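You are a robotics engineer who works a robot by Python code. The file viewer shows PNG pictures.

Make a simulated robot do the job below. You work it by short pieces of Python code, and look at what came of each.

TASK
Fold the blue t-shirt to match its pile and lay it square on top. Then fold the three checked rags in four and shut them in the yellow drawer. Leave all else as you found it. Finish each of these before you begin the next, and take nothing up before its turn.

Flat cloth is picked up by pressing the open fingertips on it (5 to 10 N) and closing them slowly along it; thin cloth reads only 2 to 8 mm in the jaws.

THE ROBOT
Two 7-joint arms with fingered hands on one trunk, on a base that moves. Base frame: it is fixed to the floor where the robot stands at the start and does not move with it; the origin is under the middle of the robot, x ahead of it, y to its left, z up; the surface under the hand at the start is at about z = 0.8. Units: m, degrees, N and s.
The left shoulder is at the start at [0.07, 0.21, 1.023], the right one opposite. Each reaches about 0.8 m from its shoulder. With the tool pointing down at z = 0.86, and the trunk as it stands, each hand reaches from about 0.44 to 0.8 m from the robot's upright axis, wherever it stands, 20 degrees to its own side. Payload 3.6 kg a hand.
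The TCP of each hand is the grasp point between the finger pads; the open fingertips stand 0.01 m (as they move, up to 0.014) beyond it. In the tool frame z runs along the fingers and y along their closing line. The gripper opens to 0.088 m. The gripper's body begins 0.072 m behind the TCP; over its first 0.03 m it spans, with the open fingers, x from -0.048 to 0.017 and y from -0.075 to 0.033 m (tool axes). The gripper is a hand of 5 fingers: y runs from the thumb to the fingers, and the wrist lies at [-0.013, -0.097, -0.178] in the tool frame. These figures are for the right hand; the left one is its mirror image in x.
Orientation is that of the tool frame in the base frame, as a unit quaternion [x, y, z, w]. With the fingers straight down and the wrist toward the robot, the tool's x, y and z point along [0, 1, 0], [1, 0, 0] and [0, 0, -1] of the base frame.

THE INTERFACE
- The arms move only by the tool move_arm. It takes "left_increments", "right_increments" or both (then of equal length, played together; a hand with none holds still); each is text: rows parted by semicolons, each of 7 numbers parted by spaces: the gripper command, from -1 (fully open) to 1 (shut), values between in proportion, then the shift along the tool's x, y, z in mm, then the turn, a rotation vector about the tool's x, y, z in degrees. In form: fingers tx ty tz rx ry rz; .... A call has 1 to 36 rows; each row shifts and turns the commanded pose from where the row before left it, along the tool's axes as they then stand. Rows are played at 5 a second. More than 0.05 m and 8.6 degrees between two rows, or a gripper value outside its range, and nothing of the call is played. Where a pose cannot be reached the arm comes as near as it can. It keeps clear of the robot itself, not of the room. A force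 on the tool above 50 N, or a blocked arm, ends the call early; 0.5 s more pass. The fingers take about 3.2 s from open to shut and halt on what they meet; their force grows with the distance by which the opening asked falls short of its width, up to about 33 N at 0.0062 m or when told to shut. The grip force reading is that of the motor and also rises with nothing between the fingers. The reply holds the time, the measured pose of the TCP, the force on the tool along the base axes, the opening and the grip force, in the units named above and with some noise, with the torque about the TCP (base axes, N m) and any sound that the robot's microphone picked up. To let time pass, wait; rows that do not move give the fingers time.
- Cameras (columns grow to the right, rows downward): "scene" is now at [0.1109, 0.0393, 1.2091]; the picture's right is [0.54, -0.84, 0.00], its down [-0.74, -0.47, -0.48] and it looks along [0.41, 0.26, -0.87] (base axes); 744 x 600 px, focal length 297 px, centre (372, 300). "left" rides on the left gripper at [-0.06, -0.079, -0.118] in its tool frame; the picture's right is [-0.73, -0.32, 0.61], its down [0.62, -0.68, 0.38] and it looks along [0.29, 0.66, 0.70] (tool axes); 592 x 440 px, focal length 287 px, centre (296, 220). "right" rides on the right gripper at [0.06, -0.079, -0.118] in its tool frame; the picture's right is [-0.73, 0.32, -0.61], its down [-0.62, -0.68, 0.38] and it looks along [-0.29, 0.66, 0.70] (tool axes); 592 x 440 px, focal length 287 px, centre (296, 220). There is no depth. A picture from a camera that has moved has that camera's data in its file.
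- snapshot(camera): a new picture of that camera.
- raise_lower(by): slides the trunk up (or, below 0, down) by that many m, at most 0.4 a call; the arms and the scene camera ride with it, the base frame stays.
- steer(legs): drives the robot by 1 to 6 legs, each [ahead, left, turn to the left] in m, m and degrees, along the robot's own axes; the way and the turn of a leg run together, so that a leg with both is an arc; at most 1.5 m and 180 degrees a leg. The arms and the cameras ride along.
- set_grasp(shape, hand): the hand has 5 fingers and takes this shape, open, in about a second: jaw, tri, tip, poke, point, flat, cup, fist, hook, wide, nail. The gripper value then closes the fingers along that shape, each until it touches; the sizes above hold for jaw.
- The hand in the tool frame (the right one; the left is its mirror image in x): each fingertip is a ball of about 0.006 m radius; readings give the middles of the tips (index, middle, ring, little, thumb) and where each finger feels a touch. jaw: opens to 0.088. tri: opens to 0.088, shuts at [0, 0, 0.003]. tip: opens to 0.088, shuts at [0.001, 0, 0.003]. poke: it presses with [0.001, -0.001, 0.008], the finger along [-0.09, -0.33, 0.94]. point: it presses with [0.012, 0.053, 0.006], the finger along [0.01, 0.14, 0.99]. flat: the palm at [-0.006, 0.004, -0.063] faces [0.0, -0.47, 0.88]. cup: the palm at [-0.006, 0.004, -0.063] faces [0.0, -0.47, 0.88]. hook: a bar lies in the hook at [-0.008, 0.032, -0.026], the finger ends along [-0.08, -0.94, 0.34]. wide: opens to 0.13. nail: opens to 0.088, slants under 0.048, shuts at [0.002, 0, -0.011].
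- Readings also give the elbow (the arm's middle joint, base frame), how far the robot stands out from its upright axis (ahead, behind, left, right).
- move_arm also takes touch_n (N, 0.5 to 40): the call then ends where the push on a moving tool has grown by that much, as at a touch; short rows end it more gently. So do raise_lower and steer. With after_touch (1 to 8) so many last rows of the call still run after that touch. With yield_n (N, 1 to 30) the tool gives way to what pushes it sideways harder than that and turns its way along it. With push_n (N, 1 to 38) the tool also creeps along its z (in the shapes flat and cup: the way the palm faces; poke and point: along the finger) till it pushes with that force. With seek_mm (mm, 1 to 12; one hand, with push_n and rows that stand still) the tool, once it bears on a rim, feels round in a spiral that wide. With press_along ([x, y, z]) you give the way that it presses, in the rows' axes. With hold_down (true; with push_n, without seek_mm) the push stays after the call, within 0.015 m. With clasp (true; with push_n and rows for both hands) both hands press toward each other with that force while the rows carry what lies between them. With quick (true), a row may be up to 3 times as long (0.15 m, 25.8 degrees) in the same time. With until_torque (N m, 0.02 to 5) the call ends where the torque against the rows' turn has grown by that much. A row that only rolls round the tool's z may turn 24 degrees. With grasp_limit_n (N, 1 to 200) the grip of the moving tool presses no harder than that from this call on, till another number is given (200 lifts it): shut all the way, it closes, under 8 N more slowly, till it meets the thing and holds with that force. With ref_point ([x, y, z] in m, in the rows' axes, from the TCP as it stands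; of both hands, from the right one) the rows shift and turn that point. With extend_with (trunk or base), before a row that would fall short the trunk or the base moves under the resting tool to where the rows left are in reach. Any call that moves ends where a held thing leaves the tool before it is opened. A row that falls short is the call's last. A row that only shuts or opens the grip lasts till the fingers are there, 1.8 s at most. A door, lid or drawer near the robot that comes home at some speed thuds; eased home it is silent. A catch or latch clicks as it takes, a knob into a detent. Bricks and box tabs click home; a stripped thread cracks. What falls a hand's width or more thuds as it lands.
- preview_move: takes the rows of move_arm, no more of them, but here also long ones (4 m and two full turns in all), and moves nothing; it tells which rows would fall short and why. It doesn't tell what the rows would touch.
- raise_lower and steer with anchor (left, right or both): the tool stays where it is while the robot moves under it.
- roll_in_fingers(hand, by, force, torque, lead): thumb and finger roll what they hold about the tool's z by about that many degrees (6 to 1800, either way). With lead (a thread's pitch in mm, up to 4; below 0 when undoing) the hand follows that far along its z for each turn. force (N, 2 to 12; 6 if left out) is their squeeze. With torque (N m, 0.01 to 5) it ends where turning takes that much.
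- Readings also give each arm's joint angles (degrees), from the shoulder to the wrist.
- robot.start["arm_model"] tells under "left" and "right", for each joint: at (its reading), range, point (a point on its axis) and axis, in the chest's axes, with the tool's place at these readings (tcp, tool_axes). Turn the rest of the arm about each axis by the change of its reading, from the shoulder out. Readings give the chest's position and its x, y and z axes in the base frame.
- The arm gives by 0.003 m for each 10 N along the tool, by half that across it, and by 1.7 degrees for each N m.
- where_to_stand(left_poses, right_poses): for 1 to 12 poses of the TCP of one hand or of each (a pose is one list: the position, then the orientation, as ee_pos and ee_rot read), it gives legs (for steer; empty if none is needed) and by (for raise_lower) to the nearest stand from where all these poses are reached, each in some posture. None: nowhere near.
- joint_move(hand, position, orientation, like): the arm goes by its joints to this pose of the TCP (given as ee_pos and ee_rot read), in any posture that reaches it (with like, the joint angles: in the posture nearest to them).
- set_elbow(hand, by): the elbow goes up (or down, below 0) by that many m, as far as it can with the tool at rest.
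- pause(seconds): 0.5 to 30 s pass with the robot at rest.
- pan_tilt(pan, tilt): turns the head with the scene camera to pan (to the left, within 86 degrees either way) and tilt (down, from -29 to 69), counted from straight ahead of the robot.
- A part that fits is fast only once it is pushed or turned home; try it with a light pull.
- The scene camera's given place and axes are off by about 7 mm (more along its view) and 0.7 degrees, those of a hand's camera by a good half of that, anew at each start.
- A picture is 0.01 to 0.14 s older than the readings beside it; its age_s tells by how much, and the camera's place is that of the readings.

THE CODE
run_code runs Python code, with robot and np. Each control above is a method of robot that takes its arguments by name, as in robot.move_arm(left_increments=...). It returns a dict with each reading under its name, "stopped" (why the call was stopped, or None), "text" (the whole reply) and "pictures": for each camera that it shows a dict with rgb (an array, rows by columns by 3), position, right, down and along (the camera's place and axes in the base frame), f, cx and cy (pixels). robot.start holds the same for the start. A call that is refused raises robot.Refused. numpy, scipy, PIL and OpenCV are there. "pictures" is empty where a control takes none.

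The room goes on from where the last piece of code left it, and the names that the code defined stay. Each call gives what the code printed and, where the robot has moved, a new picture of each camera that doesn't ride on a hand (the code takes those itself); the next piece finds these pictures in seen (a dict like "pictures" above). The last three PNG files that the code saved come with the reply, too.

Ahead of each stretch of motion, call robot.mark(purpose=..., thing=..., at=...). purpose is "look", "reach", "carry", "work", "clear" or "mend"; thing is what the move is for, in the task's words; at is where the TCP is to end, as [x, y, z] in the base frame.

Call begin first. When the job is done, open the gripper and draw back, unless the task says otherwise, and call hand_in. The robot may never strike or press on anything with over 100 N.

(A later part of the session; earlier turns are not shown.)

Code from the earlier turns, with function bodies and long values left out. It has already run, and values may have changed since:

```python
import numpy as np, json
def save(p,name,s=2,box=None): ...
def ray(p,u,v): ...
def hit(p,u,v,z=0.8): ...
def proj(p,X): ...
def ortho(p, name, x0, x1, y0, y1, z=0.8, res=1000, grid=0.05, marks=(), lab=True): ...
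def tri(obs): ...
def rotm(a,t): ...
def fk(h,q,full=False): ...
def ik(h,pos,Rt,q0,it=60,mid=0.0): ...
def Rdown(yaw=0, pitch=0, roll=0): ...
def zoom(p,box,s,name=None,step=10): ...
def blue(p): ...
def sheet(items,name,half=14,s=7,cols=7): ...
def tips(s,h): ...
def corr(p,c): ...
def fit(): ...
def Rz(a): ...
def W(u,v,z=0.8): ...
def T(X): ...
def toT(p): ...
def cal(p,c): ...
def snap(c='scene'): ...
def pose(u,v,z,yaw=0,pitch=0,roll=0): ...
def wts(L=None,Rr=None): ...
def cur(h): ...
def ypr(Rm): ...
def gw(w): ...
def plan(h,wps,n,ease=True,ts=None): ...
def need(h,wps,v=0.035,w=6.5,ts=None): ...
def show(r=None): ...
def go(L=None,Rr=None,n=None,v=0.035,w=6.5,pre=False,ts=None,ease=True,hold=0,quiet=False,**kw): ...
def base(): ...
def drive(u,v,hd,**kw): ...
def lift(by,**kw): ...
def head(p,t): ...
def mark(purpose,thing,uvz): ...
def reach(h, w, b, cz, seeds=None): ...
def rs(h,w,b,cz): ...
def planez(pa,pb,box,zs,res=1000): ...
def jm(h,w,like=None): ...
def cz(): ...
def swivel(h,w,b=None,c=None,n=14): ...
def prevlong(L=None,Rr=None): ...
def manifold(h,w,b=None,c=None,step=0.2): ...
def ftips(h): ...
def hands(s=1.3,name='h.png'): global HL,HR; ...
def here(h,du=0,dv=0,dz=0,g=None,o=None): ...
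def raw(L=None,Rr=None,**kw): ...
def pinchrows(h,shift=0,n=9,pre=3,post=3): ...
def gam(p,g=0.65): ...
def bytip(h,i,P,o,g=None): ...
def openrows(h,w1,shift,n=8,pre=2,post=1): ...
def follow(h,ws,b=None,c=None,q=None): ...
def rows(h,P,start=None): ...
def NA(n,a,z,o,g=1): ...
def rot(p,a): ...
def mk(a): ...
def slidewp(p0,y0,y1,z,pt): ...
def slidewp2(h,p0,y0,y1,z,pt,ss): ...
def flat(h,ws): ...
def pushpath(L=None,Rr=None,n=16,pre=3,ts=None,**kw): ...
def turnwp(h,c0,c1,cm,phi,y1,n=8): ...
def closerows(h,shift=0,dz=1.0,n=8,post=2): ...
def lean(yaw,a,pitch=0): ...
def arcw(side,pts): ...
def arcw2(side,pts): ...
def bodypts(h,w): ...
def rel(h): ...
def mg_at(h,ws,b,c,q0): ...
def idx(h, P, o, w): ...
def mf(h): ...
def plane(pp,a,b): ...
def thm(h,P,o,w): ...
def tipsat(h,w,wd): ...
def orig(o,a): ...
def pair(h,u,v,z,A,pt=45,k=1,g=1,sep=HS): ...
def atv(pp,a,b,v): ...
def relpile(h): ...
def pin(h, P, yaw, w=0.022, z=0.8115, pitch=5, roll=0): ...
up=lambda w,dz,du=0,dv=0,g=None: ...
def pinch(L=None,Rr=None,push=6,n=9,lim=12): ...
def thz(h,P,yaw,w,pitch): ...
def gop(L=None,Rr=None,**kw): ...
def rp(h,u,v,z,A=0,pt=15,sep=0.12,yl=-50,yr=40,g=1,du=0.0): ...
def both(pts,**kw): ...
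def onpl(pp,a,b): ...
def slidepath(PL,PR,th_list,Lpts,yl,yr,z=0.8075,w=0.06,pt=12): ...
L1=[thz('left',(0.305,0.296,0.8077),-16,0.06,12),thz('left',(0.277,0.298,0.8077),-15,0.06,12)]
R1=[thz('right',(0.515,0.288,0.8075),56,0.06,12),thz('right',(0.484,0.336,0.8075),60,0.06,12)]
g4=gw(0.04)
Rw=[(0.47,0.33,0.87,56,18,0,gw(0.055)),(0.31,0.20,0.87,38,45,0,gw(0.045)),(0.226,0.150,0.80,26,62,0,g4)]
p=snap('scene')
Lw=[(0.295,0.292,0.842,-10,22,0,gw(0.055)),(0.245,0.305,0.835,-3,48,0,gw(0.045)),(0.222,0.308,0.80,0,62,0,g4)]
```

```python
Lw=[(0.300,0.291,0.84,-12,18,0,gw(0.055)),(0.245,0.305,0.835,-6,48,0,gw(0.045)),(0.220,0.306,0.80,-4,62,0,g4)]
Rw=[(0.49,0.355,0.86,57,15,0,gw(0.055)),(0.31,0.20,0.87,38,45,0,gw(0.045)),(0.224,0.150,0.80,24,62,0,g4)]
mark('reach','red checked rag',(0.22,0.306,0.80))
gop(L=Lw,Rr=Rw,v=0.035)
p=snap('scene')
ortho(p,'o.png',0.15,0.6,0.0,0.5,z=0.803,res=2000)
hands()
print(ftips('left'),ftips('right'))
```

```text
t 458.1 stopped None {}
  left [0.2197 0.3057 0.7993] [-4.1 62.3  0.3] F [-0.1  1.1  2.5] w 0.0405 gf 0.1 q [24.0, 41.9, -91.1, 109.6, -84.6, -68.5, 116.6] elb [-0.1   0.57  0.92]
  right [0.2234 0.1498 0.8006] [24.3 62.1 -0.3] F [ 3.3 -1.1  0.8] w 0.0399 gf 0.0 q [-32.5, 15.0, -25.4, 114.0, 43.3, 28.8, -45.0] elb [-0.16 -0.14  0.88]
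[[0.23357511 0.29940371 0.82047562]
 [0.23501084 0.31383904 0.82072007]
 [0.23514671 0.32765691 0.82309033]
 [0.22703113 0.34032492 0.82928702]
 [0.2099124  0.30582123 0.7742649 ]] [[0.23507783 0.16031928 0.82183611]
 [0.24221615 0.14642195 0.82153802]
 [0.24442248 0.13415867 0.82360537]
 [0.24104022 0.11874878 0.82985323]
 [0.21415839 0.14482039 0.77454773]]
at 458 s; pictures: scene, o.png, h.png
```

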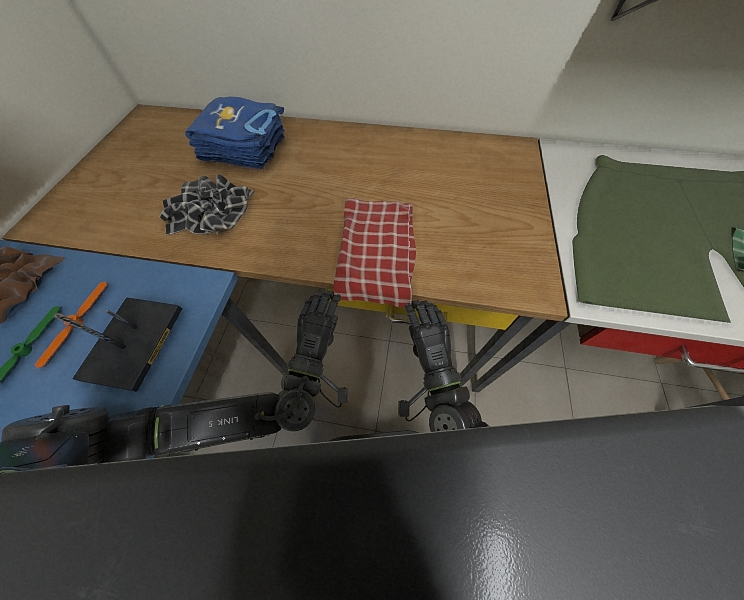

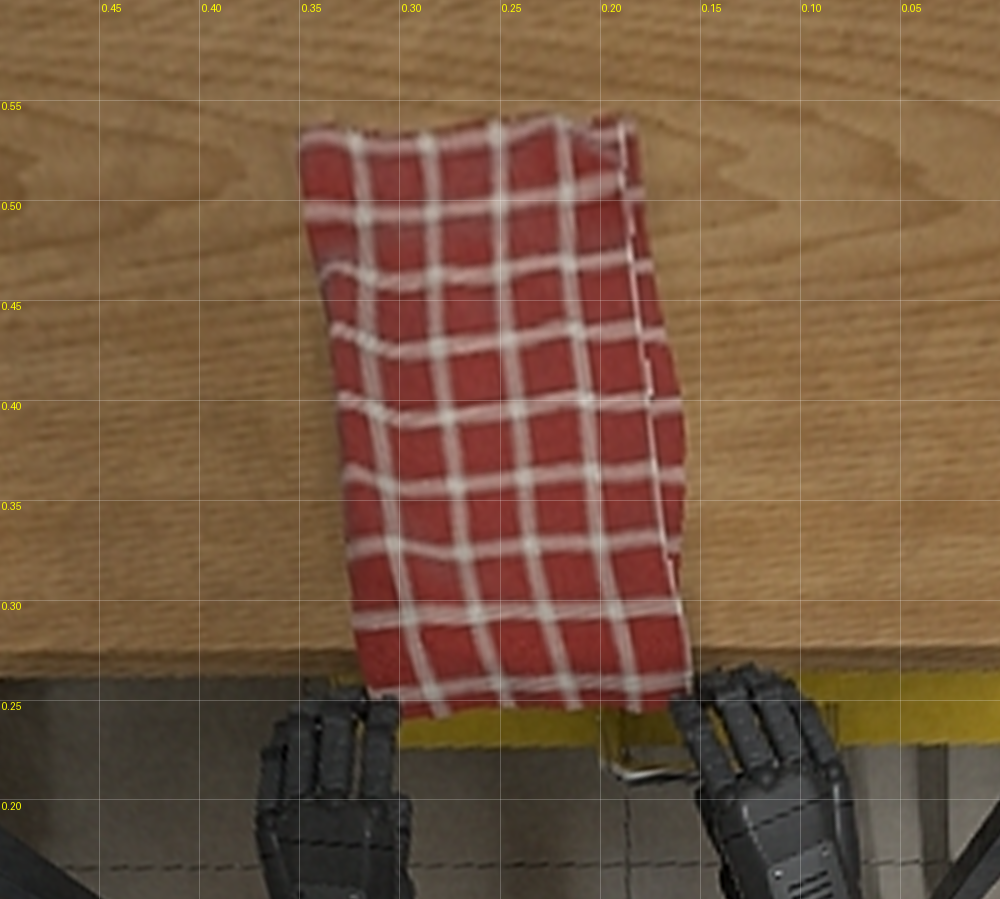

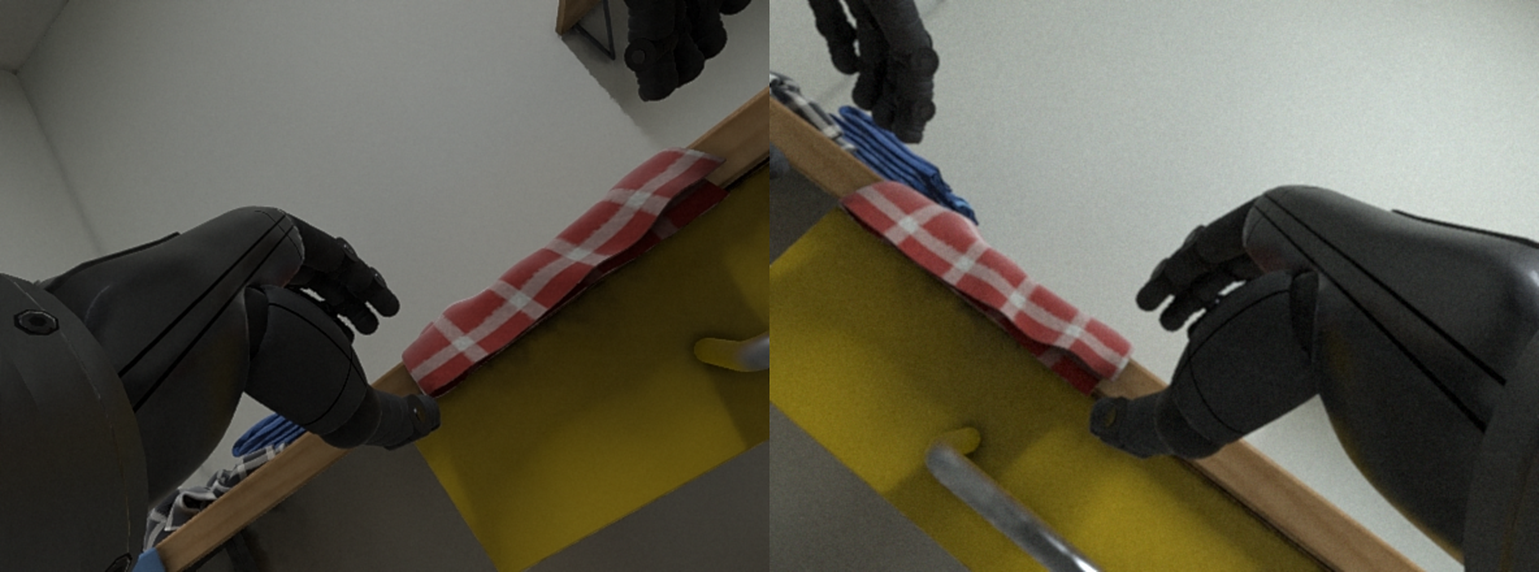

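```python
zoom(HL,(280,80,592,340),4,'a.png'); zoom(HR,(20,110,300,330),4,'b.png')
for nm,l,r in [('foldcorner',(433,397),(71,203)),('top R',(725,160),(343,380)),('bot R',(727,194),(322,396))]:
    print(nm,tri([(HL,l[0]/1.3,l[1]/1.3),(HR,r[0]/1.3,r[1]/1.3)]))
```

```text
foldcorner (array([0.24411307, 0.31012554, 0.77460166]), [array([0.9, 1.2]), array([ 1.1, -1. ])])
top R (array([0.25663596, 0.15406072, 0.78382707]), [array([2.4, 1.9]), array([ 1.4, -2.1])])
bot R (array([0.26502824, 0.15839171, 0.77199076]), [array([2.7, 2.1]), array([ 1.6, -2.3])])
at 458 s; pictures: a.png, b.png
```

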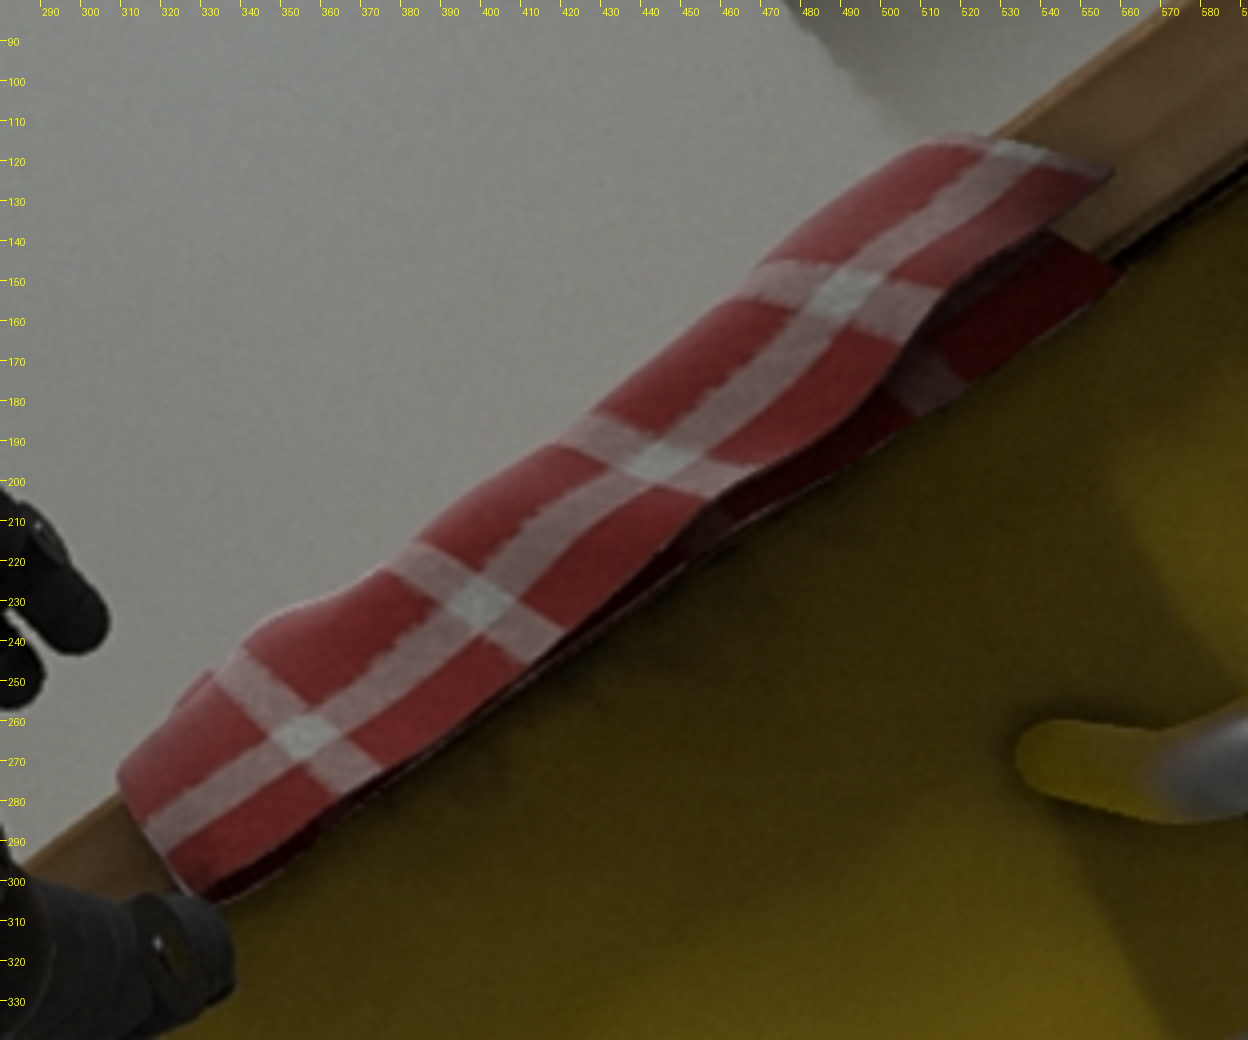

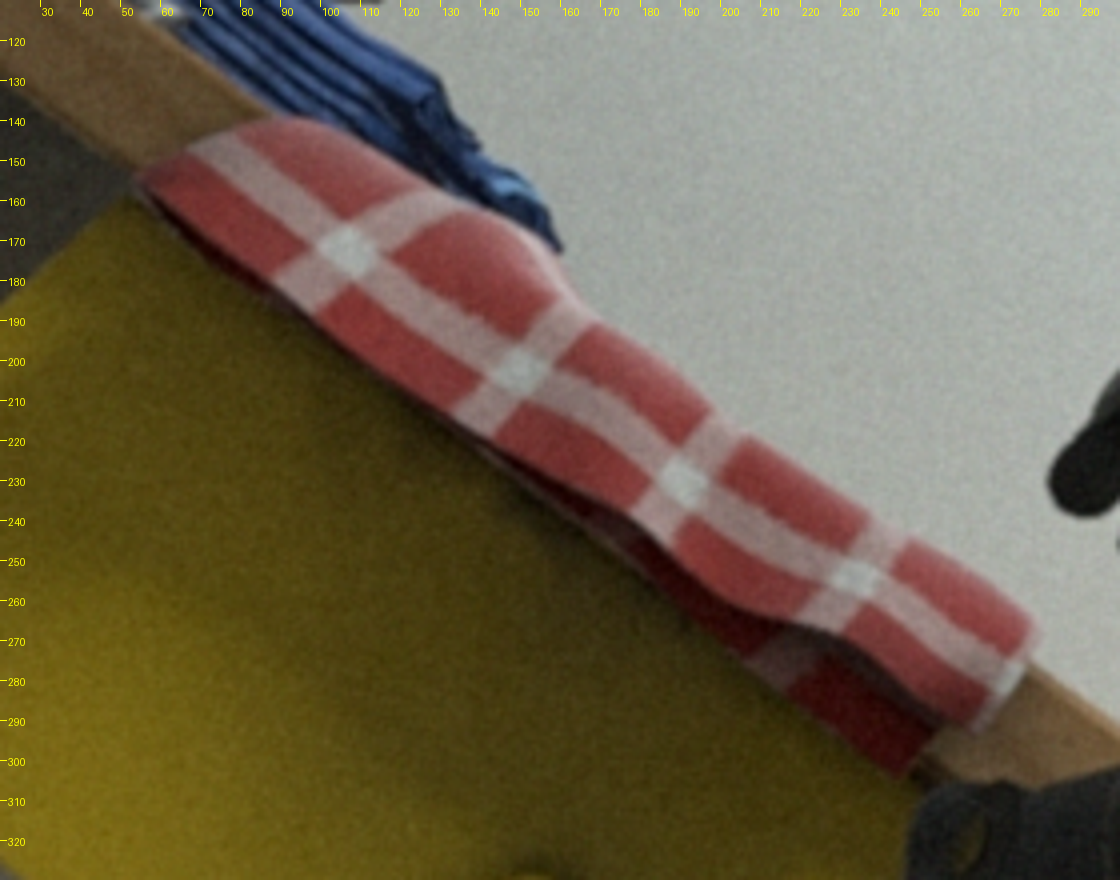

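```python
oL=(-6,70,0); oR=(18,70,0)
Lw=[thm('left',(0.232,0.299,0.760),oL,0.052),thm('left',(0.264,0.296,0.760),oL,0.052)]
Rw=[thm('right',(0.236,0.164,0.759),oR,0.052),thm('right',(0.269,0.172,0.759),oR,0.052)]
print(np.round(Lw,3),np.round(Rw,3))
print(np.round(tipsat('right',Rw[1],0.052),3))
mark('reach','red checked rag',Lw[1][:3])
gop(L=Lw,Rr=Rw,v=0.012)
hands(); print(ftips('left')[[0,1,4]],ftips('right')[[0,1,4]])
```

```text
[[ 0.24   0.298  0.791 -6.    70.     0.    -0.182]
 [ 0.272  0.295  0.791 -6.    70.     0.    -0.182]] [[ 0.244  0.167  0.79  18.    70.     0.    -0.182]
 [ 0.277  0.175  0.79  18.    70.     0.    -0.182]]
Traceback (most recent call last):
  File "code180", line 5, in <module>
    print(np.round(tipsat('right',Rw[1],0.052),3))
          ~~~~~~~~^^^^^^^^^^^^^^^^^^^^^^^^^^^^^^^
ValueError: setting an array element with a sequence. The requested array has an inhomogeneous shape after 1 dimensions. The detected shape was (6,) + inhomogeneous part.
at 458 s; pictures: none, as the robot has not moved
```

```python
t=tipsat('right',Rw[1],0.052); print(t)
print(tipsat('left',Lw[1],0.052))
```

```text
('idx', array([0.288, 0.184, 0.819]), 'ring', array([0.294, 0.156, 0.82 ]), 'thumb', array([0.269, 0.172, 0.759]))
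('idx', array([0.285, 0.289, 0.82 ]), 'ring', array([0.285, 0.317, 0.821]), 'thumb', array([0.264, 0.296, 0.76 ]))
at 458 s; pictures: none, as the robot has not moved
```

```python
mark('reach','red checked rag',Lw[1][:3])
gop(L=Lw,Rr=Rw,v=0.012)
hands(); print(ftips('left')[[0,1,4]],ftips('right')[[0,1,4]])
```

```text
t 460.4 stopped None {}
  left [0.2726 0.2954 0.7909] [-4.9 70.  -0.9] F [-0.3  2.   2.7] w 0.0513 gf 0.1 q [25.2, 33.5, -86.8, 94.1, -93.9, -66.5, 128.2] elb [-0.07  0.54  0.91]
  right [0.2775 0.1741 0.7901] [17.8 69.8 -0. ] F [ 3.4 -1.3  0.4] w 0.0513 gf 0.2 q [-20.2, 8.4, -27.4, 98.5, 39.2, 39.7, -42.3] elb [-0.11 -0.09  0.86]
[[0.28574759 0.28960338 0.81979148]
 [0.28731255 0.30321441 0.81964795]
 [0.26432403 0.29596303 0.76018295]] [[0.28951888 0.18271869 0.81826354]
 [0.29426758 0.16869901 0.8180676 ]
 [0.26943735 0.17134664 0.75891509]]
at 460 s; pictures: scene, h.png
```

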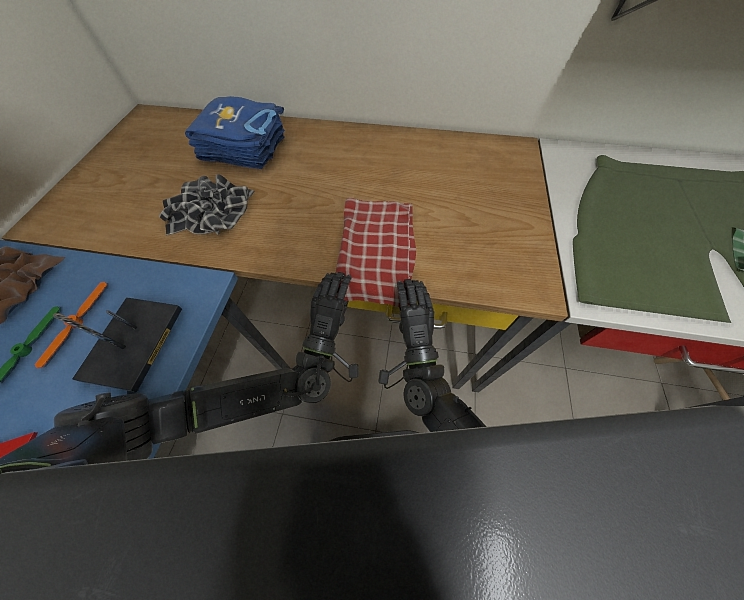

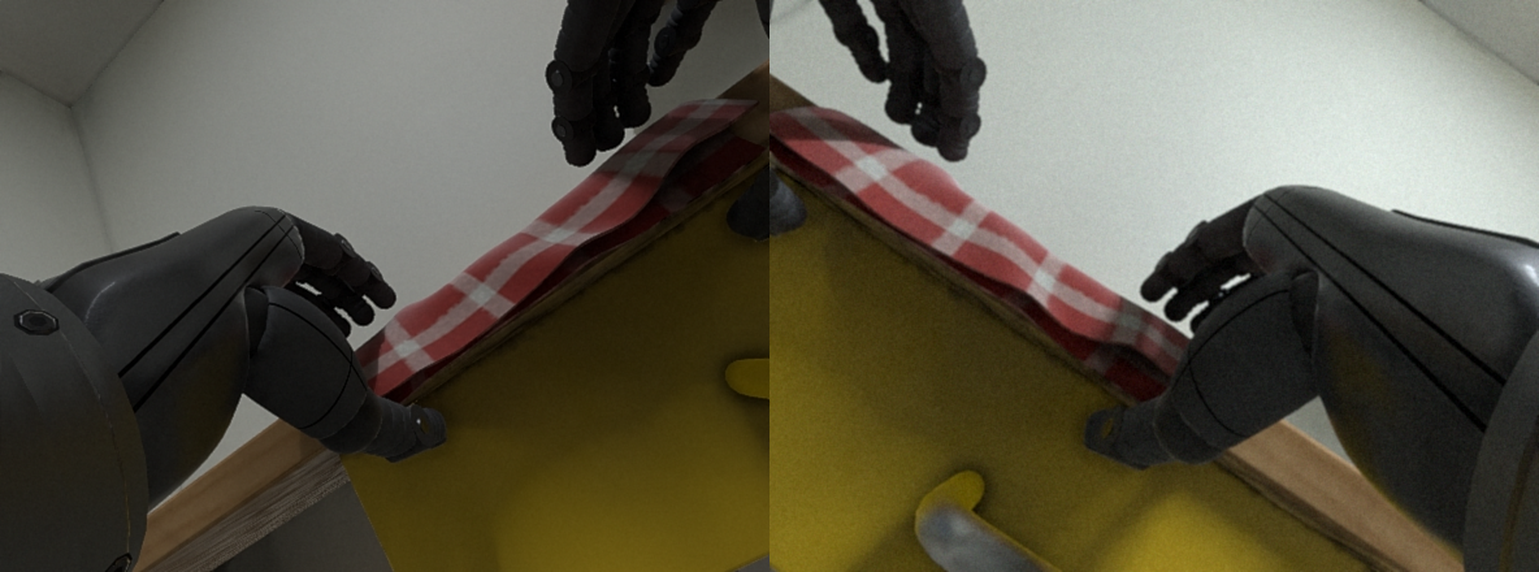

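```python
Lw=[thm('left',(0.263,0.296,0.772),oL,0.044),thm('left',(0.260,0.296,0.784),oL,0.034)]
Rw=[thm('right',(0.268,0.172,0.771),oR,0.044),thm('right',(0.265,0.172,0.783),oR,0.034)]
gop(L=Lw,Rr=Rw,n=7)
hands(); print(ftips('left')[[0,1,4]],ftips('right')[[0,1,4]])
```

```text
t 462.3 stopped None {}
  left [0.265  0.2956 0.8076] [-5.9 69.9  0.4] F [-0.2  1.8  2.8] w 0.0345 gf 0.0 q [24.8, 35.8, -86.1, 99.4, -92.5, -65.6, 124.4] elb [-0.08  0.55  0.91]
  right [0.2694 0.1732 0.806 ] [18.1 70.3 -0.3] F [ 3.9 -1.  -0.4] w 0.0336 gf 0.0 q [-22.4, 8.3, -27.0, 102.8, 39.2, 37.8, -44.0] elb [-0.12 -0.09  0.86]
[[0.27517322 0.28943637 0.8269824 ]
 [0.27652572 0.30346721 0.82872494]
 [0.25862671 0.29576974 0.78500728]] [[0.2779262  0.18146907 0.82659067]
 [0.28190722 0.16772674 0.82602495]
 [0.26418647 0.17149622 0.78224338]]
at 462 s; pictures: scene, h.png
```

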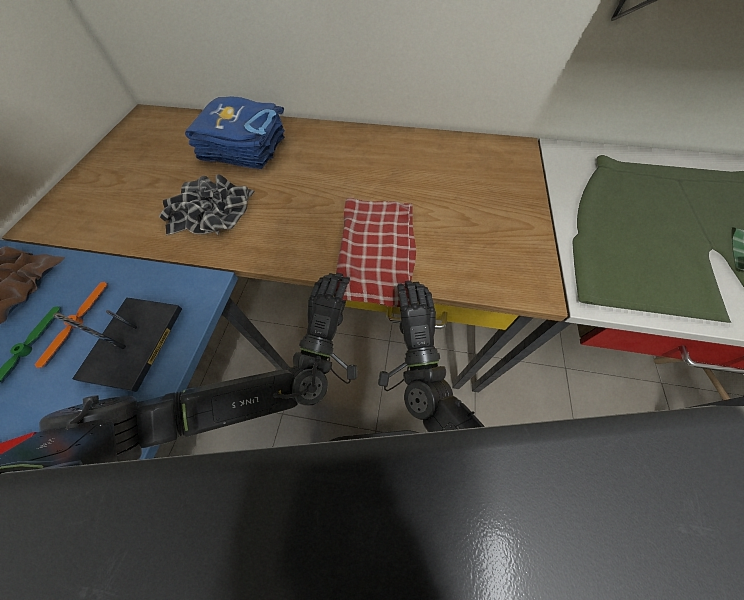

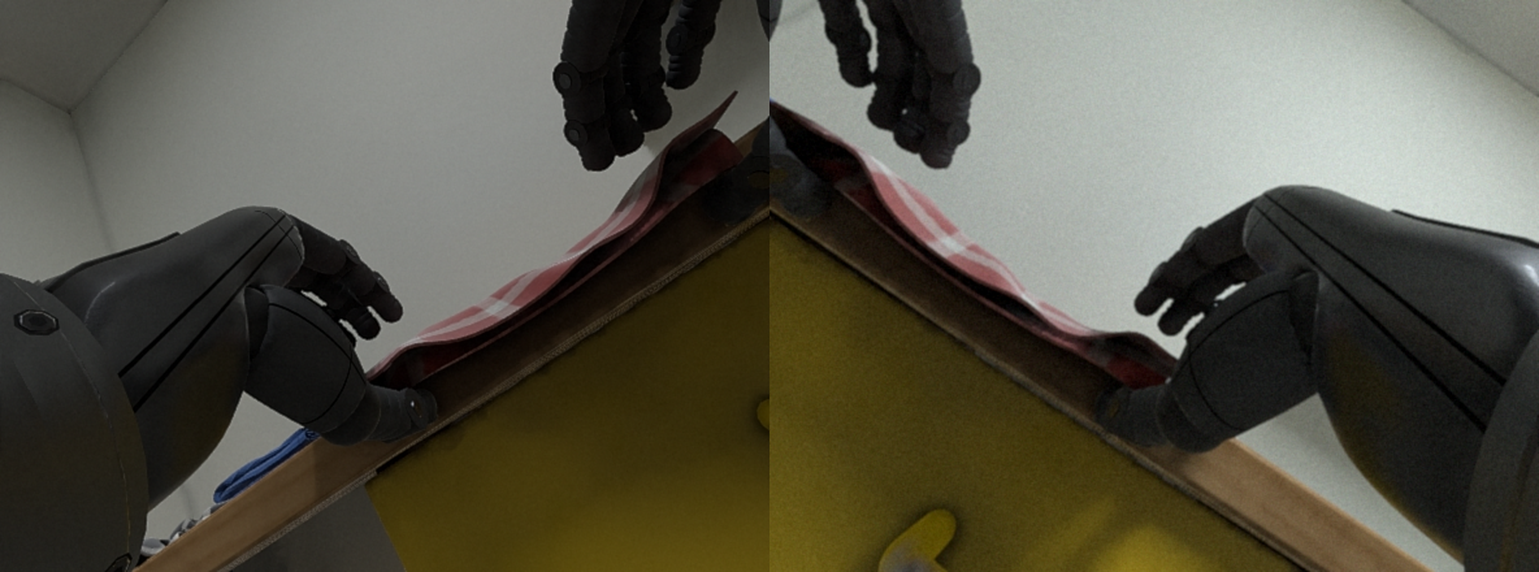

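```python
def shut(w): return tuple(list(w[:6])+[1.0])
Lw=[shut(thm('left',(0.259,0.296,0.799),oL,0.002))]
Rw=[shut(thm('right',(0.263,0.172,0.798),oR,0.002))]
print(np.round(Lw,3),np.round(Rw,3))
gop(L=Lw,Rr=Rw,n=8,hold=2,ease=False,grasp_limit_n=14)
hands(); print(ftips('left')[[0,1,4]],ftips('right')[[0,1,4]])
```

```text
[[ 0.259  0.296  0.807 -6.    70.     0.     1.   ]] [[ 0.263  0.172  0.806 18.    70.     0.     1.   ]]
t 465.0 stopped None {}
  left [0.2588 0.2961 0.8076] [-6.4 69.9  0.2] F [0.1 2.1 2.7] w 0.0078 gf 14.7 q [24.4, 36.6, -86.5, 100.2, -93.1, -65.7, 124.7] elb [-0.08  0.55  0.91]
  right [0.2624 0.1718 0.8065] [18.7 70.2 -0.4] F [ 3.9 -0.3  0.3] w 0.0063 gf 14.0 q [-23.5, 8.9, -27.3, 103.6, 38.9, 38.1, -43.7] elb [-0.12 -0.1   0.86]
[[0.26325288 0.29082624 0.81491764]
 [0.26615584 0.30529612 0.81594499]
 [0.25752867 0.29538673 0.80323452]] [[0.26716327 0.17716504 0.81381067]
 [0.27089264 0.16554628 0.81292389]
 [0.26110539 0.17249954 0.80408467]]
at 465 s; pictures: scene, h.png
```

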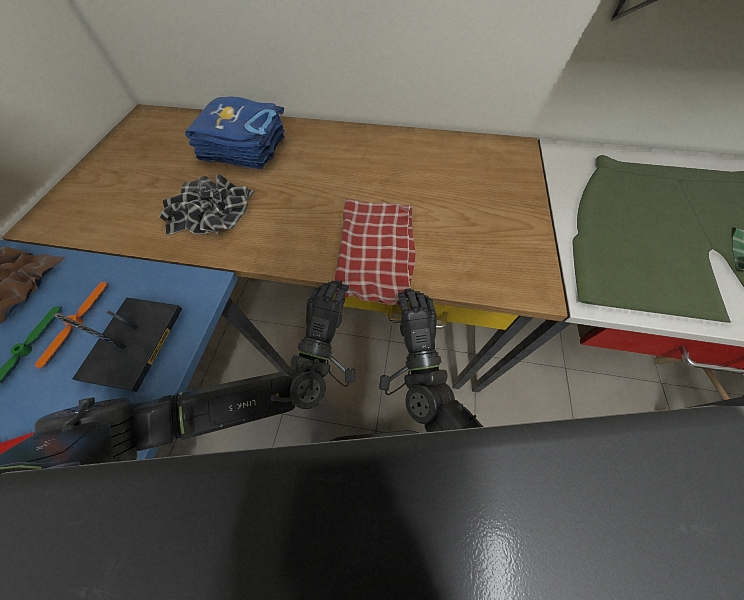

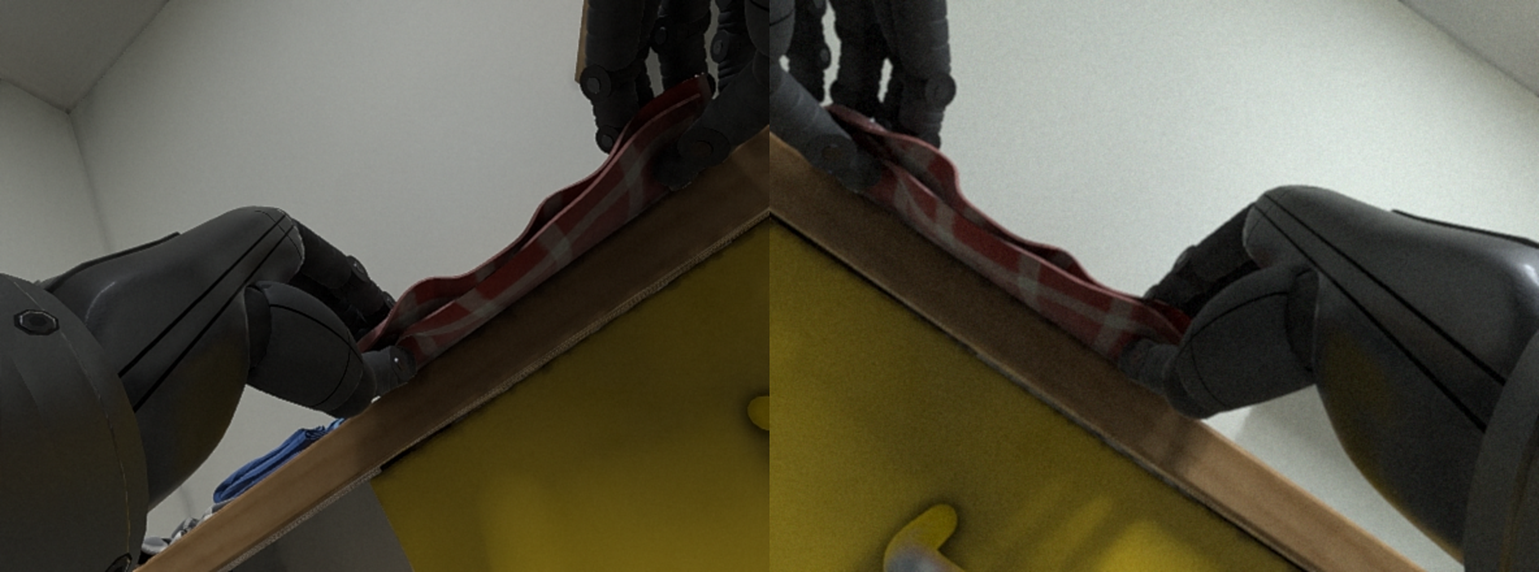

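```python
def tw(u,v,z,pt,sep=0.128,yl=-12,yr=18,g=1,du=0.0):
    return (u+du,v+sep/2,z,yl,pt,0,g),(u-du,v-sep/2,z,yr,pt,0,g)
def tws(pts,**kw):
    a=[tw(*p,**kw) for p in pts]; return [x[0] for x in a],[x[1] for x in a]
Ll,Rl=tws([(0.275,0.225,0.88,62),(0.31,0.19,1.0,52),(0.33,0.16,1.10,45)])
print('lift'); follow('left',Ll); follow('right',Rl)
print(prevlong(L=Ll,Rr=Rl))
Ls,Rs=tws([(0.235,-0.06,1.06,48),(0.30,-0.06,1.058,48),(0.35,-0.06,1.03,50),(0.44,-0.06,0.90,52),(0.35,-0.06,0.885,55),(0.268,-0.06,0.82,58)])
for b,c in [((-0.33,-0.06,0),1.151),((-0.30,-0.06,0),1.151),((-0.30,0.0,-6),1.2)]:
    print(b,c); follow('left',Ls,b=b,c=c); follow('right',Rs,b=b,c=c)
```

```text
lift
   left [0.275, 0.289, 0.88, -12.0, 62.0, 0.0] [ 17  41 -65 118 -75 -41 105] err 0.000 mg 25 elb [-0.11  0.56  0.92] wr [0.08 0.34 0.88]
   left [0.31, 0.254, 1.0, -12.0, 52.0, 0.0] [ 31  31 -56 132 -20 -54  57] err 0.000 mg 12 elb [-0.03  0.53  0.92] wr [0.12 0.31 1.03]
   left [0.33, 0.224, 1.1, -12.0, 45.0, 0.0] [ 61  24 -61 130   6 -76  58] err 0.000 mg 4 elb [0.08 0.53 1.02] wr [0.14 0.28 1.16]
   right [0.275, 0.161, 0.88, 18.0, 62.0, 0.0] [-30  -5 -16 125  58   7 -71] err 0.000 mg 18 elb [-0.18 -0.04  0.87] wr [0.09 0.09 0.88]
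   right [0.31, 0.126, 1.0, 18.0, 52.0, 0.0] [-10   6 -16 144 -18 -49  16] err 0.030 mg 0 elb [-0.06 -0.07  0.85] wr [0.13 0.06 1.02]
   right [0.33, 0.096, 1.1, 18.0, 45.0, 0.0] [ 25  30 -17 144   4 -81  34] err 0.040 mg 0 elb [ 0.13 -0.15  0.92] wr [0.19 0.03 1.14]
right hand would fall short: row 2, 3 (row 2: joint 4 at its end (1 is at the shoulder); short by 0.032 m and 2.0 degrees; the last pose is in reach with the trunk moved by -0.15 m; with extend_with the robot looks for a place from which the rows are in reach)
None
(-0.33, -0.06, 0) 1.151
   left [0.235, 0.004, 1.06, -12.0, 48.0, 0.0] [ 52  37 -57 126  -5 -68  63] err 0.000 mg 12 elb [-0.05  0.32  1.  ] wr [0.04 0.06 1.11]
   left [0.3, 0.004, 1.058, -12.0, 48.0, 0.0] [ 53  32 -54 111  -3 -58  59] err 0.000 mg 22 elb [-0.03  0.29  1.  ] wr [0.11 0.06 1.11]
   left [0.35, 0.004, 1.03, -12.0, 50.0, 0.0] [ 51  27 -52  98  -9 -46  59] err 0.000 mg 34 elb [-0.03  0.27  0.99] wr [0.16 0.06 1.07]
   left [0.44, 0.004, 0.9, -12.0, 52.0, 0.0] [ 46   6 -35  53 -53 -12  81] err 0.000 mg 28 elb [-0.03  0.16  0.95] wr [0.25 0.06 0.93]
   left [0.35, 0.004, 0.885, -12.0, 55.0, 0.0] [ 29  15 -39  81 -51 -23  78] err 0.000 mg 38 elb [-0.09  0.21  0.9 ] wr [0.16 0.06 0.91]
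   left [0.268, 0.004, 0.82, -12.0, 58.0, 0.0] [ 13  16 -38  88 -84 -24 104] err 0.000 mg 39 elb [-0.17  0.22  0.87] wr [0.07 0.06 0.83]
   right [0.235, -0.124, 1.06, 18.0, 48.0, 0.0] [ 26  11 -22 126   4 -61  17] err 0.000 mg 18 elb [-0.1  -0.32  0.89] wr [ 0.05 -0.2   1.11]
   right [0.3, -0.124, 1.058, 18.0, 48.0, 0.0] [ 37  17 -29 111   6 -52  26] err 0.000 mg 28 elb [-0.06 -0.35  0.93] wr [ 0.12 -0.2   1.11]
   right [0.35, -0.124, 1.03, 18.0, 50.0, 0.0] [ 41  18 -33  97   4 -39  30] err 0.000 mg 40 elb [-0.05 -0.35  0.94] wr [ 0.17 -0.2   1.07]
   right [0.44, -0.124, 0.9, 18.0, 52.0, 0.0] [ 45   5 -30  51  -7  -3  31] err 0.000 mg 27 elb [-0.03 -0.28  0.95] wr [ 0.25 -0.2   0.93]
   right [0.35, -0.124, 0.885, 18.0, 55.0, 0.0] [ 25   8 -25  80 -15  -9  32] err 0.000 mg 31 elb [-0.11 -0.3   0.89] wr [ 0.16 -0.2   0.91]
   right [0.268, -0.124, 0.82, 18.0, 58.0, 0.0] [  6   3 -17  87 -22   3  27] err 0.000 mg 26 elb [-0.2  -0.28  0.85] wr [ 0.08 -0.2   0.83]
(-0.3, -0.06, 0) 1.151
   left [0.235, 0.004, 1.06, -12.0, 48.0, 0.0] [ 46  36 -53 132  -7 -72  59] err 0.000 mg 8 elb [-0.03  0.31  0.98] wr [0.04 0.06 1.11]
   left [0.3, 0.004, 1.058, -12.0, 48.0, 0.0] [ 47  31 -49 118  -4 -62  55] err 0.000 mg 18 elb [-0.02  0.29  0.98] wr [0.11 0.06 1.11]
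   left [0.35, 0.004, 1.03, -12.0, 50.0, 0.0] [ 45  27 -47 105  -9 -50  55] err 0.000 mg 30 elb [-0.02  0.27  0.97] wr [0.16 0.06 1.07]
   left [0.44, 0.004, 0.9, -12.0, 52.0, 0.0] [ 41  11 -39  66 -42 -18  73] err 0.000 mg 33 elb [-0.02  0.19  0.94] wr [0.25 0.06 0.93]
   left [0.35, 0.004, 0.885, -12.0, 55.0, 0.0] [ 24  17 -38  89 -48 -25  74] err 0.000 mg 39 elb [-0.09  0.22  0.89] wr [0.16 0.06 0.91]
   left [0.268, 0.004, 0.82, -12.0, 58.0, 0.0] [  7  17 -36  94 -84 -24 101] err 0.000 mg 39 elb [-0.17  0.22  0.86] wr [0.07 0.06 0.83]
   right [0.235, -0.124, 1.06, 18.0, 48.0, 0.0] [ 23  11 -23 132   2 -64  17] err 0.000 mg 11 elb [-0.09 -0.32  0.88] wr [ 0.05 -0.2   1.11]
   right [0.3, -0.124, 1.058, 18.0, 48.0, 0.0] [ 34  18 -29 118   5 -56  27] err 0.000 mg 24 elb [-0.05 -0.35  0.92] wr [ 0.12 -0.2   1.11]
   right [0.35, -0.124, 1.03, 18.0, 50.0, 0.0] [ 37  19 -32 105   2 -43  31] err 0.000 mg 37 elb [-0.04 -0.36  0.93] wr [ 0.17 -0.2   1.07]
   right [0.44, -0.124, 0.9, 18.0, 52.0, 0.0] [ 39   8 -30  64 -11  -9  35] err 0.000 mg 31 elb [-0.02 -0.3   0.93] wr [ 0.25 -0.2   0.93]
   right [0.35, -0.124, 0.885, 18.0, 55.0, 0.0] [ 20  11 -26  88 -20 -13  37] err 0.000 mg 33 elb [-0.1  -0.32  0.87] wr [ 0.16 -0.2   0.91]
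   right [0.268, -0.124, 0.82, 18.0, 58.0, 0.0] [  1   3 -17  94 -30   2  33] err 0.000 mg 26 elb [-0.2  -0.28  0.84] wr [ 0.08 -0.2   0.83]
(-0.3, 0.0, -6) 1.2
   left [0.235, 0.004, 1.06, -12.0, 48.0, 0.0] [ 23  19 -39 130 -23 -67  42] err 0.000 mg 13 elb [-0.07  0.27  0.94] wr [0.04 0.06 1.11]
   left [0.3, 0.004, 1.058, -12.0, 48.0, 0.0] [ 27  14 -33 117 -18 -58  38] err 0.000 mg 22 elb [-0.05  0.25  0.94] wr [0.11 0.06 1.11]
   left [0.35, 0.004, 1.03, -12.0, 50.0, 0.0] [ 30  15 -34 103 -22 -47  45] err 0.000 mg 34 elb [-0.03  0.25  0.95] wr [0.16 0.06 1.07]
   left [0.44, 0.004, 0.9, -12.0, 52.0, 0.0] [ 33   0 -21  59 -71 -12  83] err 0.000 mg 23 elb [-0.02  0.17  0.96] wr [0.25 0.06 0.93]
   left [0.35, 0.004, 0.885, -12.0, 55.0, 0.0] [ 19   9 -32  82 -70 -24  87] err 0.000 mg 32 elb [-0.09  0.22  0.92] wr [0.16 0.06 0.91]
   left [0.268, 0.004, 0.82, -12.0, 58.0, 0.0] [ 12  17 -48  83 -90 -40 113] err 0.000 mg 40 elb [-0.12  0.26  0.91] wr [0.07 0.06 0.83]
   right [0.235, -0.124, 1.06, 18.0, 48.0, 0.0] [ 15  12 -18 127  13 -51   7] err 0.000 mg 17 elb [-0.15 -0.28  0.92] wr [ 0.05 -0.2   1.11]
   right [0.3, -0.124, 1.058, 18.0, 48.0, 0.0] [ 27  17 -25 112  13 -44  15] err 0.000 mg 32 elb [-0.1  -0.31  0.95] wr [ 0.12 -0.2   1.11]
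   right [0.35, -0.124, 1.03, 18.0, 50.0, 0.0] [ 33  17 -30  97  12 -31  18] err 0.000 mg 40 elb [-0.08 -0.31  0.96] wr [ 0.17 -0.2   1.07]
   right [0.44, -0.124, 0.9, 18.0, 52.0, 0.0] [ 45   7 -40  45  16   8  16] err 0.000 mg 30 elb [-0.02 -0.26  1.  ] wr [ 0.25 -0.2   0.93]
   right [0.35, -0.124, 0.885, 18.0, 55.0, 0.0] [ 23  11 -29  75  13   1   7] err 0.000 mg 34 elb [-0.12 -0.28  0.93] wr [ 0.16 -0.2   0.91]
   right [0.268, -0.124, 0.82, 18.0, 58.0, 0.0] [  8  12 -27  79  13  14   2] err 0.000 mg 35 elb [-0.19 -0.28  0.9 ] wr [ 0.08 -0.2   0.83]
at 465 s; pictures: scene
```

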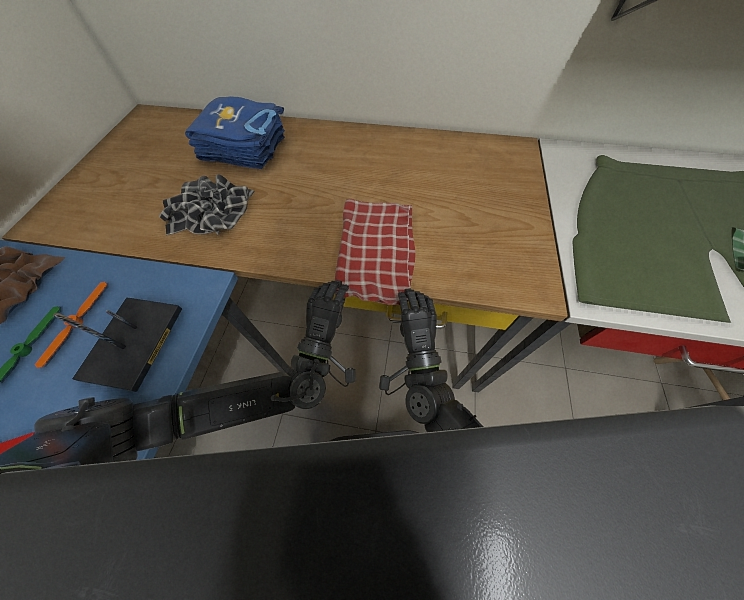

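```python
def rebase(w,b_from,b_to):
    # waypoint that, held while driving from b_from to b_to, becomes w
    a=np.radians(b_from[2]-b_to[2]); d=np.array(w[:2])-np.array(b_to[:2])
    c,s=np.cos(a),np.sin(a)
    return (b_from[0]+c*d[0]-s*d[1],b_from[1]+s*d[0]+c*d[1],w[2],w[3]+b_from[2]-b_to[2])+tuple(w[4:])
B1=(-0.31,-0.06,0); b0=base()
l,r=tw(0.245,-0.06,1.095,50)
l,r=rebase(l,b0,B1),rebase(r,b0,B1); print(np.round(l,3),np.round(r,3))
Ll,Rl=tws([(0.285,0.237,0.87,64)],yl=-6,yr=20,sep=0.126)
Ll+=[(0.335,0.325,0.99,-1,55,0,1),l]; Rl+=[(0.353,0.199,0.99,27,55,0,1),r]
follow('left',Ll); follow('right',Rl)
mark('work','red checked rag',l[:3])
gop(L=Ll,Rr=Rl,v=0.03)
hands()
```

```text
[ 0.358  0.347  1.095  2.7   50.     0.     1.   ] [ 0.391  0.223  1.095 32.7   50.     0.     1.   ]
   left [0.285, 0.3, 0.87, -6.0, 64.0, 0.0] [ 14  37 -62 114 -80 -44 106] err 0.000 mg 30 elb [-0.12  0.54  0.9 ] wr [0.09 0.33 0.86]
   left [0.335, 0.325, 0.99, -1.0, 55.0, 0.0] [ 24  32 -47 128 -28 -51  60] err 0.000 mg 16 elb [-0.06  0.53  0.91] wr [0.13 0.34 1.01]
   left [0.358, 0.347, 1.095, 2.7, 50.0, 0.0] [ 41  26 -39 129  -4 -71  44] err 0.000 mg 10 elb [0.02 0.53 0.95] wr [0.16 0.35 1.14]
   right [0.285, 0.174, 0.87, 20.0, 64.0, 0.0] [-25   2 -20 120  60  14 -68] err 0.000 mg 24 elb [-0.14 -0.07  0.86] wr [0.1  0.09 0.86]
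   right [0.353, 0.199, 0.99, 27.0, 55.0, 0.0] [  0   4 -19 132 -11 -40  12] err 0.000 mg 12 elb [-0.01 -0.05  0.84] wr [0.18 0.1  1.01]
   right [0.391, 0.223, 1.095, 32.7, 50.0, 0.0] [ 33  18 -27 129   4 -65  27] err 0.000 mg 15 elb [ 0.15 -0.07  0.92] wr [0.23 0.11 1.14]
Traceback (most recent call last):
  File "code186", line 13, in <module>
    gop(L=Ll,Rr=Rl,v=0.03)
    ~~~^^^^^^^^^^^^^^^^^^^
  File "code149", line 8, in gop
    if 'every row' not in r['text']: raise RuntimeError(r['text'].split('\n')[0]+' | '+r['text'].split('\n')[1][:300])
                                     ^^^^^^^^^^^^^^^^^^^^^^^^^^^^^^^^^^^^^^^^^^^^^^^^^^^^^^^^^^^^^^^^^^^^^^^^^^^^^^^^^
RuntimeError: right hand would fall short: row 11, 12, 13, 14 (row 11: joint 5 at its end (1 is at the shoulder); short by 0.008 m and 1.0 degrees; another posture of the arm reaches the last pose; with extend_with the robot looks for a place from which the rows are in reach) | left fingertips at the last pose, as now bent (base frame): [[0.297, 0.403, 1.101], [0.294, 0.417, 1.101], [0.286, 0.43, 1.1], [0.277, 0.44, 1.108], [0.286, 0.405, 1.093]]
at 465 s; pictures: scene
```

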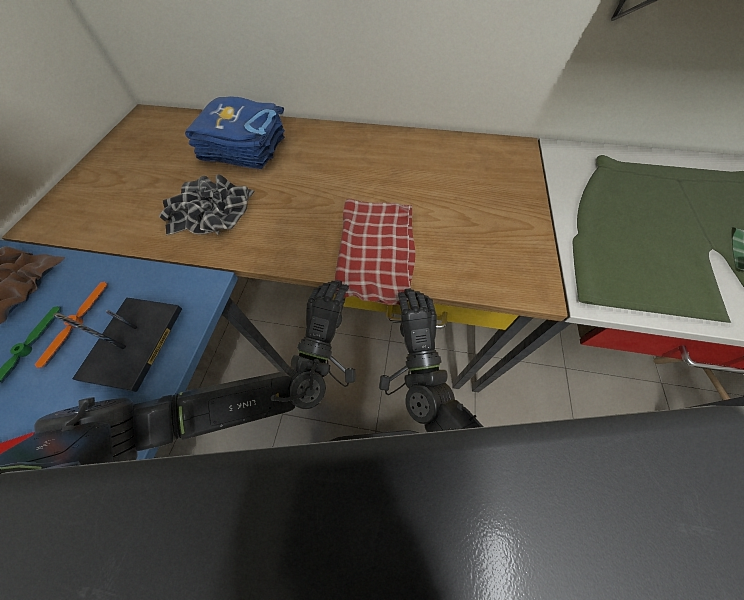

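```python
for y1,y2 in [(30,38),(38,42),(42,40),(8,15),(0,10)]:
    Rl=[(0.285,0.174,0.87,y1,64,0,1),(0.353,0.199,0.99,y2,55,0,1),r]
    try:
        rr=go(L=Ll,Rr=Rl,v=0.03,pre=True,quiet=True)
        print(y1,y2,rr['text'].split('\n')[0][:200])
    except Exception as e: print(y1,y2,e)
print(rr['text'])
```

```text
15 rows: every row is in reach
left fingertips at the last pose, as now bent (base frame): [[0.297, 0.404, 1.101], [0.294, 0.417, 1.101], [0.286, 0.43, 1.1], [0.277, 0.44, 1.108], [0.286, 0.405, 1.093]]
right fingertips at the last pose, as now bent (base frame): [[0.348, 0.299, 1.099], [0.356, 0.288, 1.099], [0.362, 0.275, 1.097], [0.367, 0.261, 1.105], [0.344, 0.289, 1.091]]
30 38 every row is in reach
18 rows: every row is in reach
left fingertips at the last pose, as now bent (base frame): [[0.297, 0.404, 1.102], [0.294, 0.417, 1.102], [0.286, 0.43, 1.1], [0.277, 0.44, 1.108], [0.286, 0.405, 1.094]]
right fingertips at the last pose, as now bent (base frame): [[0.348, 0.298, 1.099], [0.356, 0.288, 1.099], [0.362, 0.275, 1.097], [0.367, 0.261, 1.105], [0.344, 0.289, 1.092]]
38 42 every row is in reach
18 rows: every row is in reach
left fingertips at the last pose, as now bent (base frame): [[0.297, 0.404, 1.102], [0.294, 0.417, 1.102], [0.286, 0.43, 1.1], [0.277, 0.44, 1.108], [0.286, 0.405, 1.094]]
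right fingertips at the last pose, as now bent (base frame): [[0.348, 0.299, 1.1], [0.356, 0.288, 1.099], [0.362, 0.275, 1.097], [0.366, 0.261, 1.105], [0.344, 0.289, 1.092]]
42 40 every row is in reach
17 rows: right hand would fall short: row 14, 15, 16, 17 (row 14: joint 5 at its end (1 is at the shoulder); short by 0.009 m and 2.0 degrees; another posture of the arm reaches the last pose; with extend_with the robot looks for a place from which the rows are in reach)
left fingertips at the last pose, as now bent (base frame): [[0.297, 0.404, 1.101], [0.294, 0.417, 1.101], [0.286, 0.43, 1.1], [0.277, 0.44, 1.108], [0.286, 0.405, 1.093]]
right fingertips at the last pose, as now bent (base frame): [[0.348, 0.298, 1.099], [0.356, 0.288, 1.099], [0.362, 0.275, 1.097], [0.366, 0.261, 1.105], [0.344, 0.289, 1.091]]
8 15 right hand would fall short: row 14, 15, 16, 17 (row 14: joint 5 at its end (1 is at the shoulder); short by 0.009 m and 2.0 degrees; another posture of the arm reaches the last pose; with extend_with
18 rows: right hand would fall short: row 16, 17, 18 (row 16: joint 5 at its end (1 is at the shoulder); short by 0.016 m and 5.0 degrees; another posture of the arm reaches the last pose; with extend_with the robot looks for a place from which the rows are in reach)
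left fingertips at the last pose, as now bent (base frame): [[0.297, 0.404, 1.102], [0.294, 0.417, 1.102], [0.286, 0.43, 1.1], [0.277, 0.44, 1.108], [0.286, 0.405, 1.094]]
right fingertips at the last pose, as now bent (base frame): [[0.348, 0.298, 1.099], [0.356, 0.288, 1.099], [0.362, 0.275, 1.097], [0.367, 0.261, 1.105], [0.344, 0.289, 1.091]]
0 10 right hand would fall short: row 16, 17, 18 (row 16: joint 5 at its end (1 is at the shoulder); short by 0.016 m and 5.0 degrees; another posture of the arm reaches the last pose; with extend_with the
right hand would fall short: row 16, 17, 18 (row 16: joint 5 at its end (1 is at the shoulder); short by 0.016 m and 5.0 degrees; another posture of the arm reaches the last pose; with extend_with the robot looks for a place from which the rows are in reach)
left fingertips at the last pose, as now bent (base frame): [[0.297, 0.404, 1.102], [0.294, 0.417, 1.102], [0.286, 0.43, 1.1], [0.277, 0.44, 1.108], [0.286, 0.405, 1.094]]
right fingertips at the last pose, as now bent (base frame): [[0.348, 0.298, 1.099], [0.356, 0.288, 1.099], [0.362, 0.275, 1.097], [0.367, 0.261, 1.105], [0.344, 0.289, 1.091]]
at 465 s; pictures: scene
```

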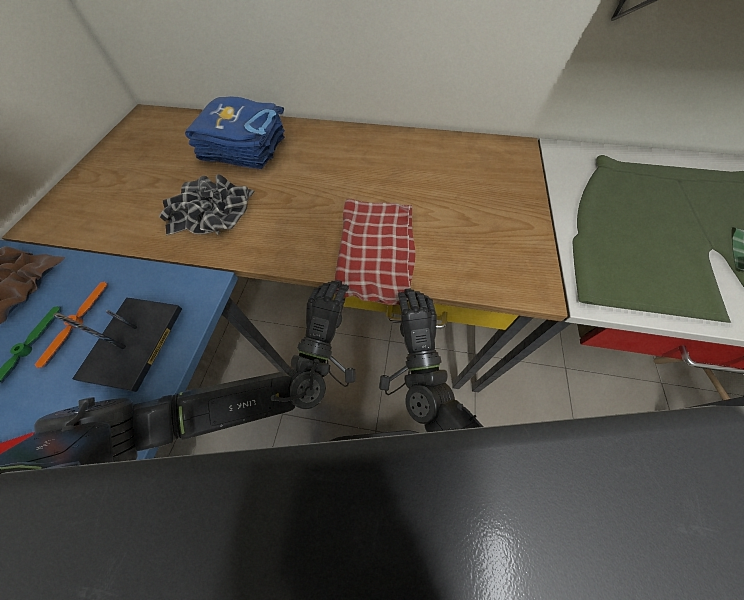

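```python
Rl=[(0.285,0.174,0.87,33,64,0,1),(0.353,0.199,0.99,38,55,0,1),r]
mark('work','red checked rag',l[:3])
gop(L=Ll,Rr=Rl,v=0.03)
hands()
```

```text
t 469.0 stopped None {}
  left [0.3579 0.346  1.0969] [ 2.2 50.2  0.3] F [0.3 0.3 1.7] w 0.0033 gf 14.1 q [63.3, 40.4, -64.2, 130.4, -2.1, -73.0, 69.5] elb [0.03 0.6  1.05]
  right [0.3922 0.2223 1.0942] [32.2 49.6  0.7] F [ 2.6 -0.5  1.2] w 0.0057 gf 13.9 q [27.8, 7.4, -19.2, 130.2, 4.9, -67.0, 13.5] elb [ 0.13 -0.03  0.89]
at 469 s; pictures: scene, h.png
```

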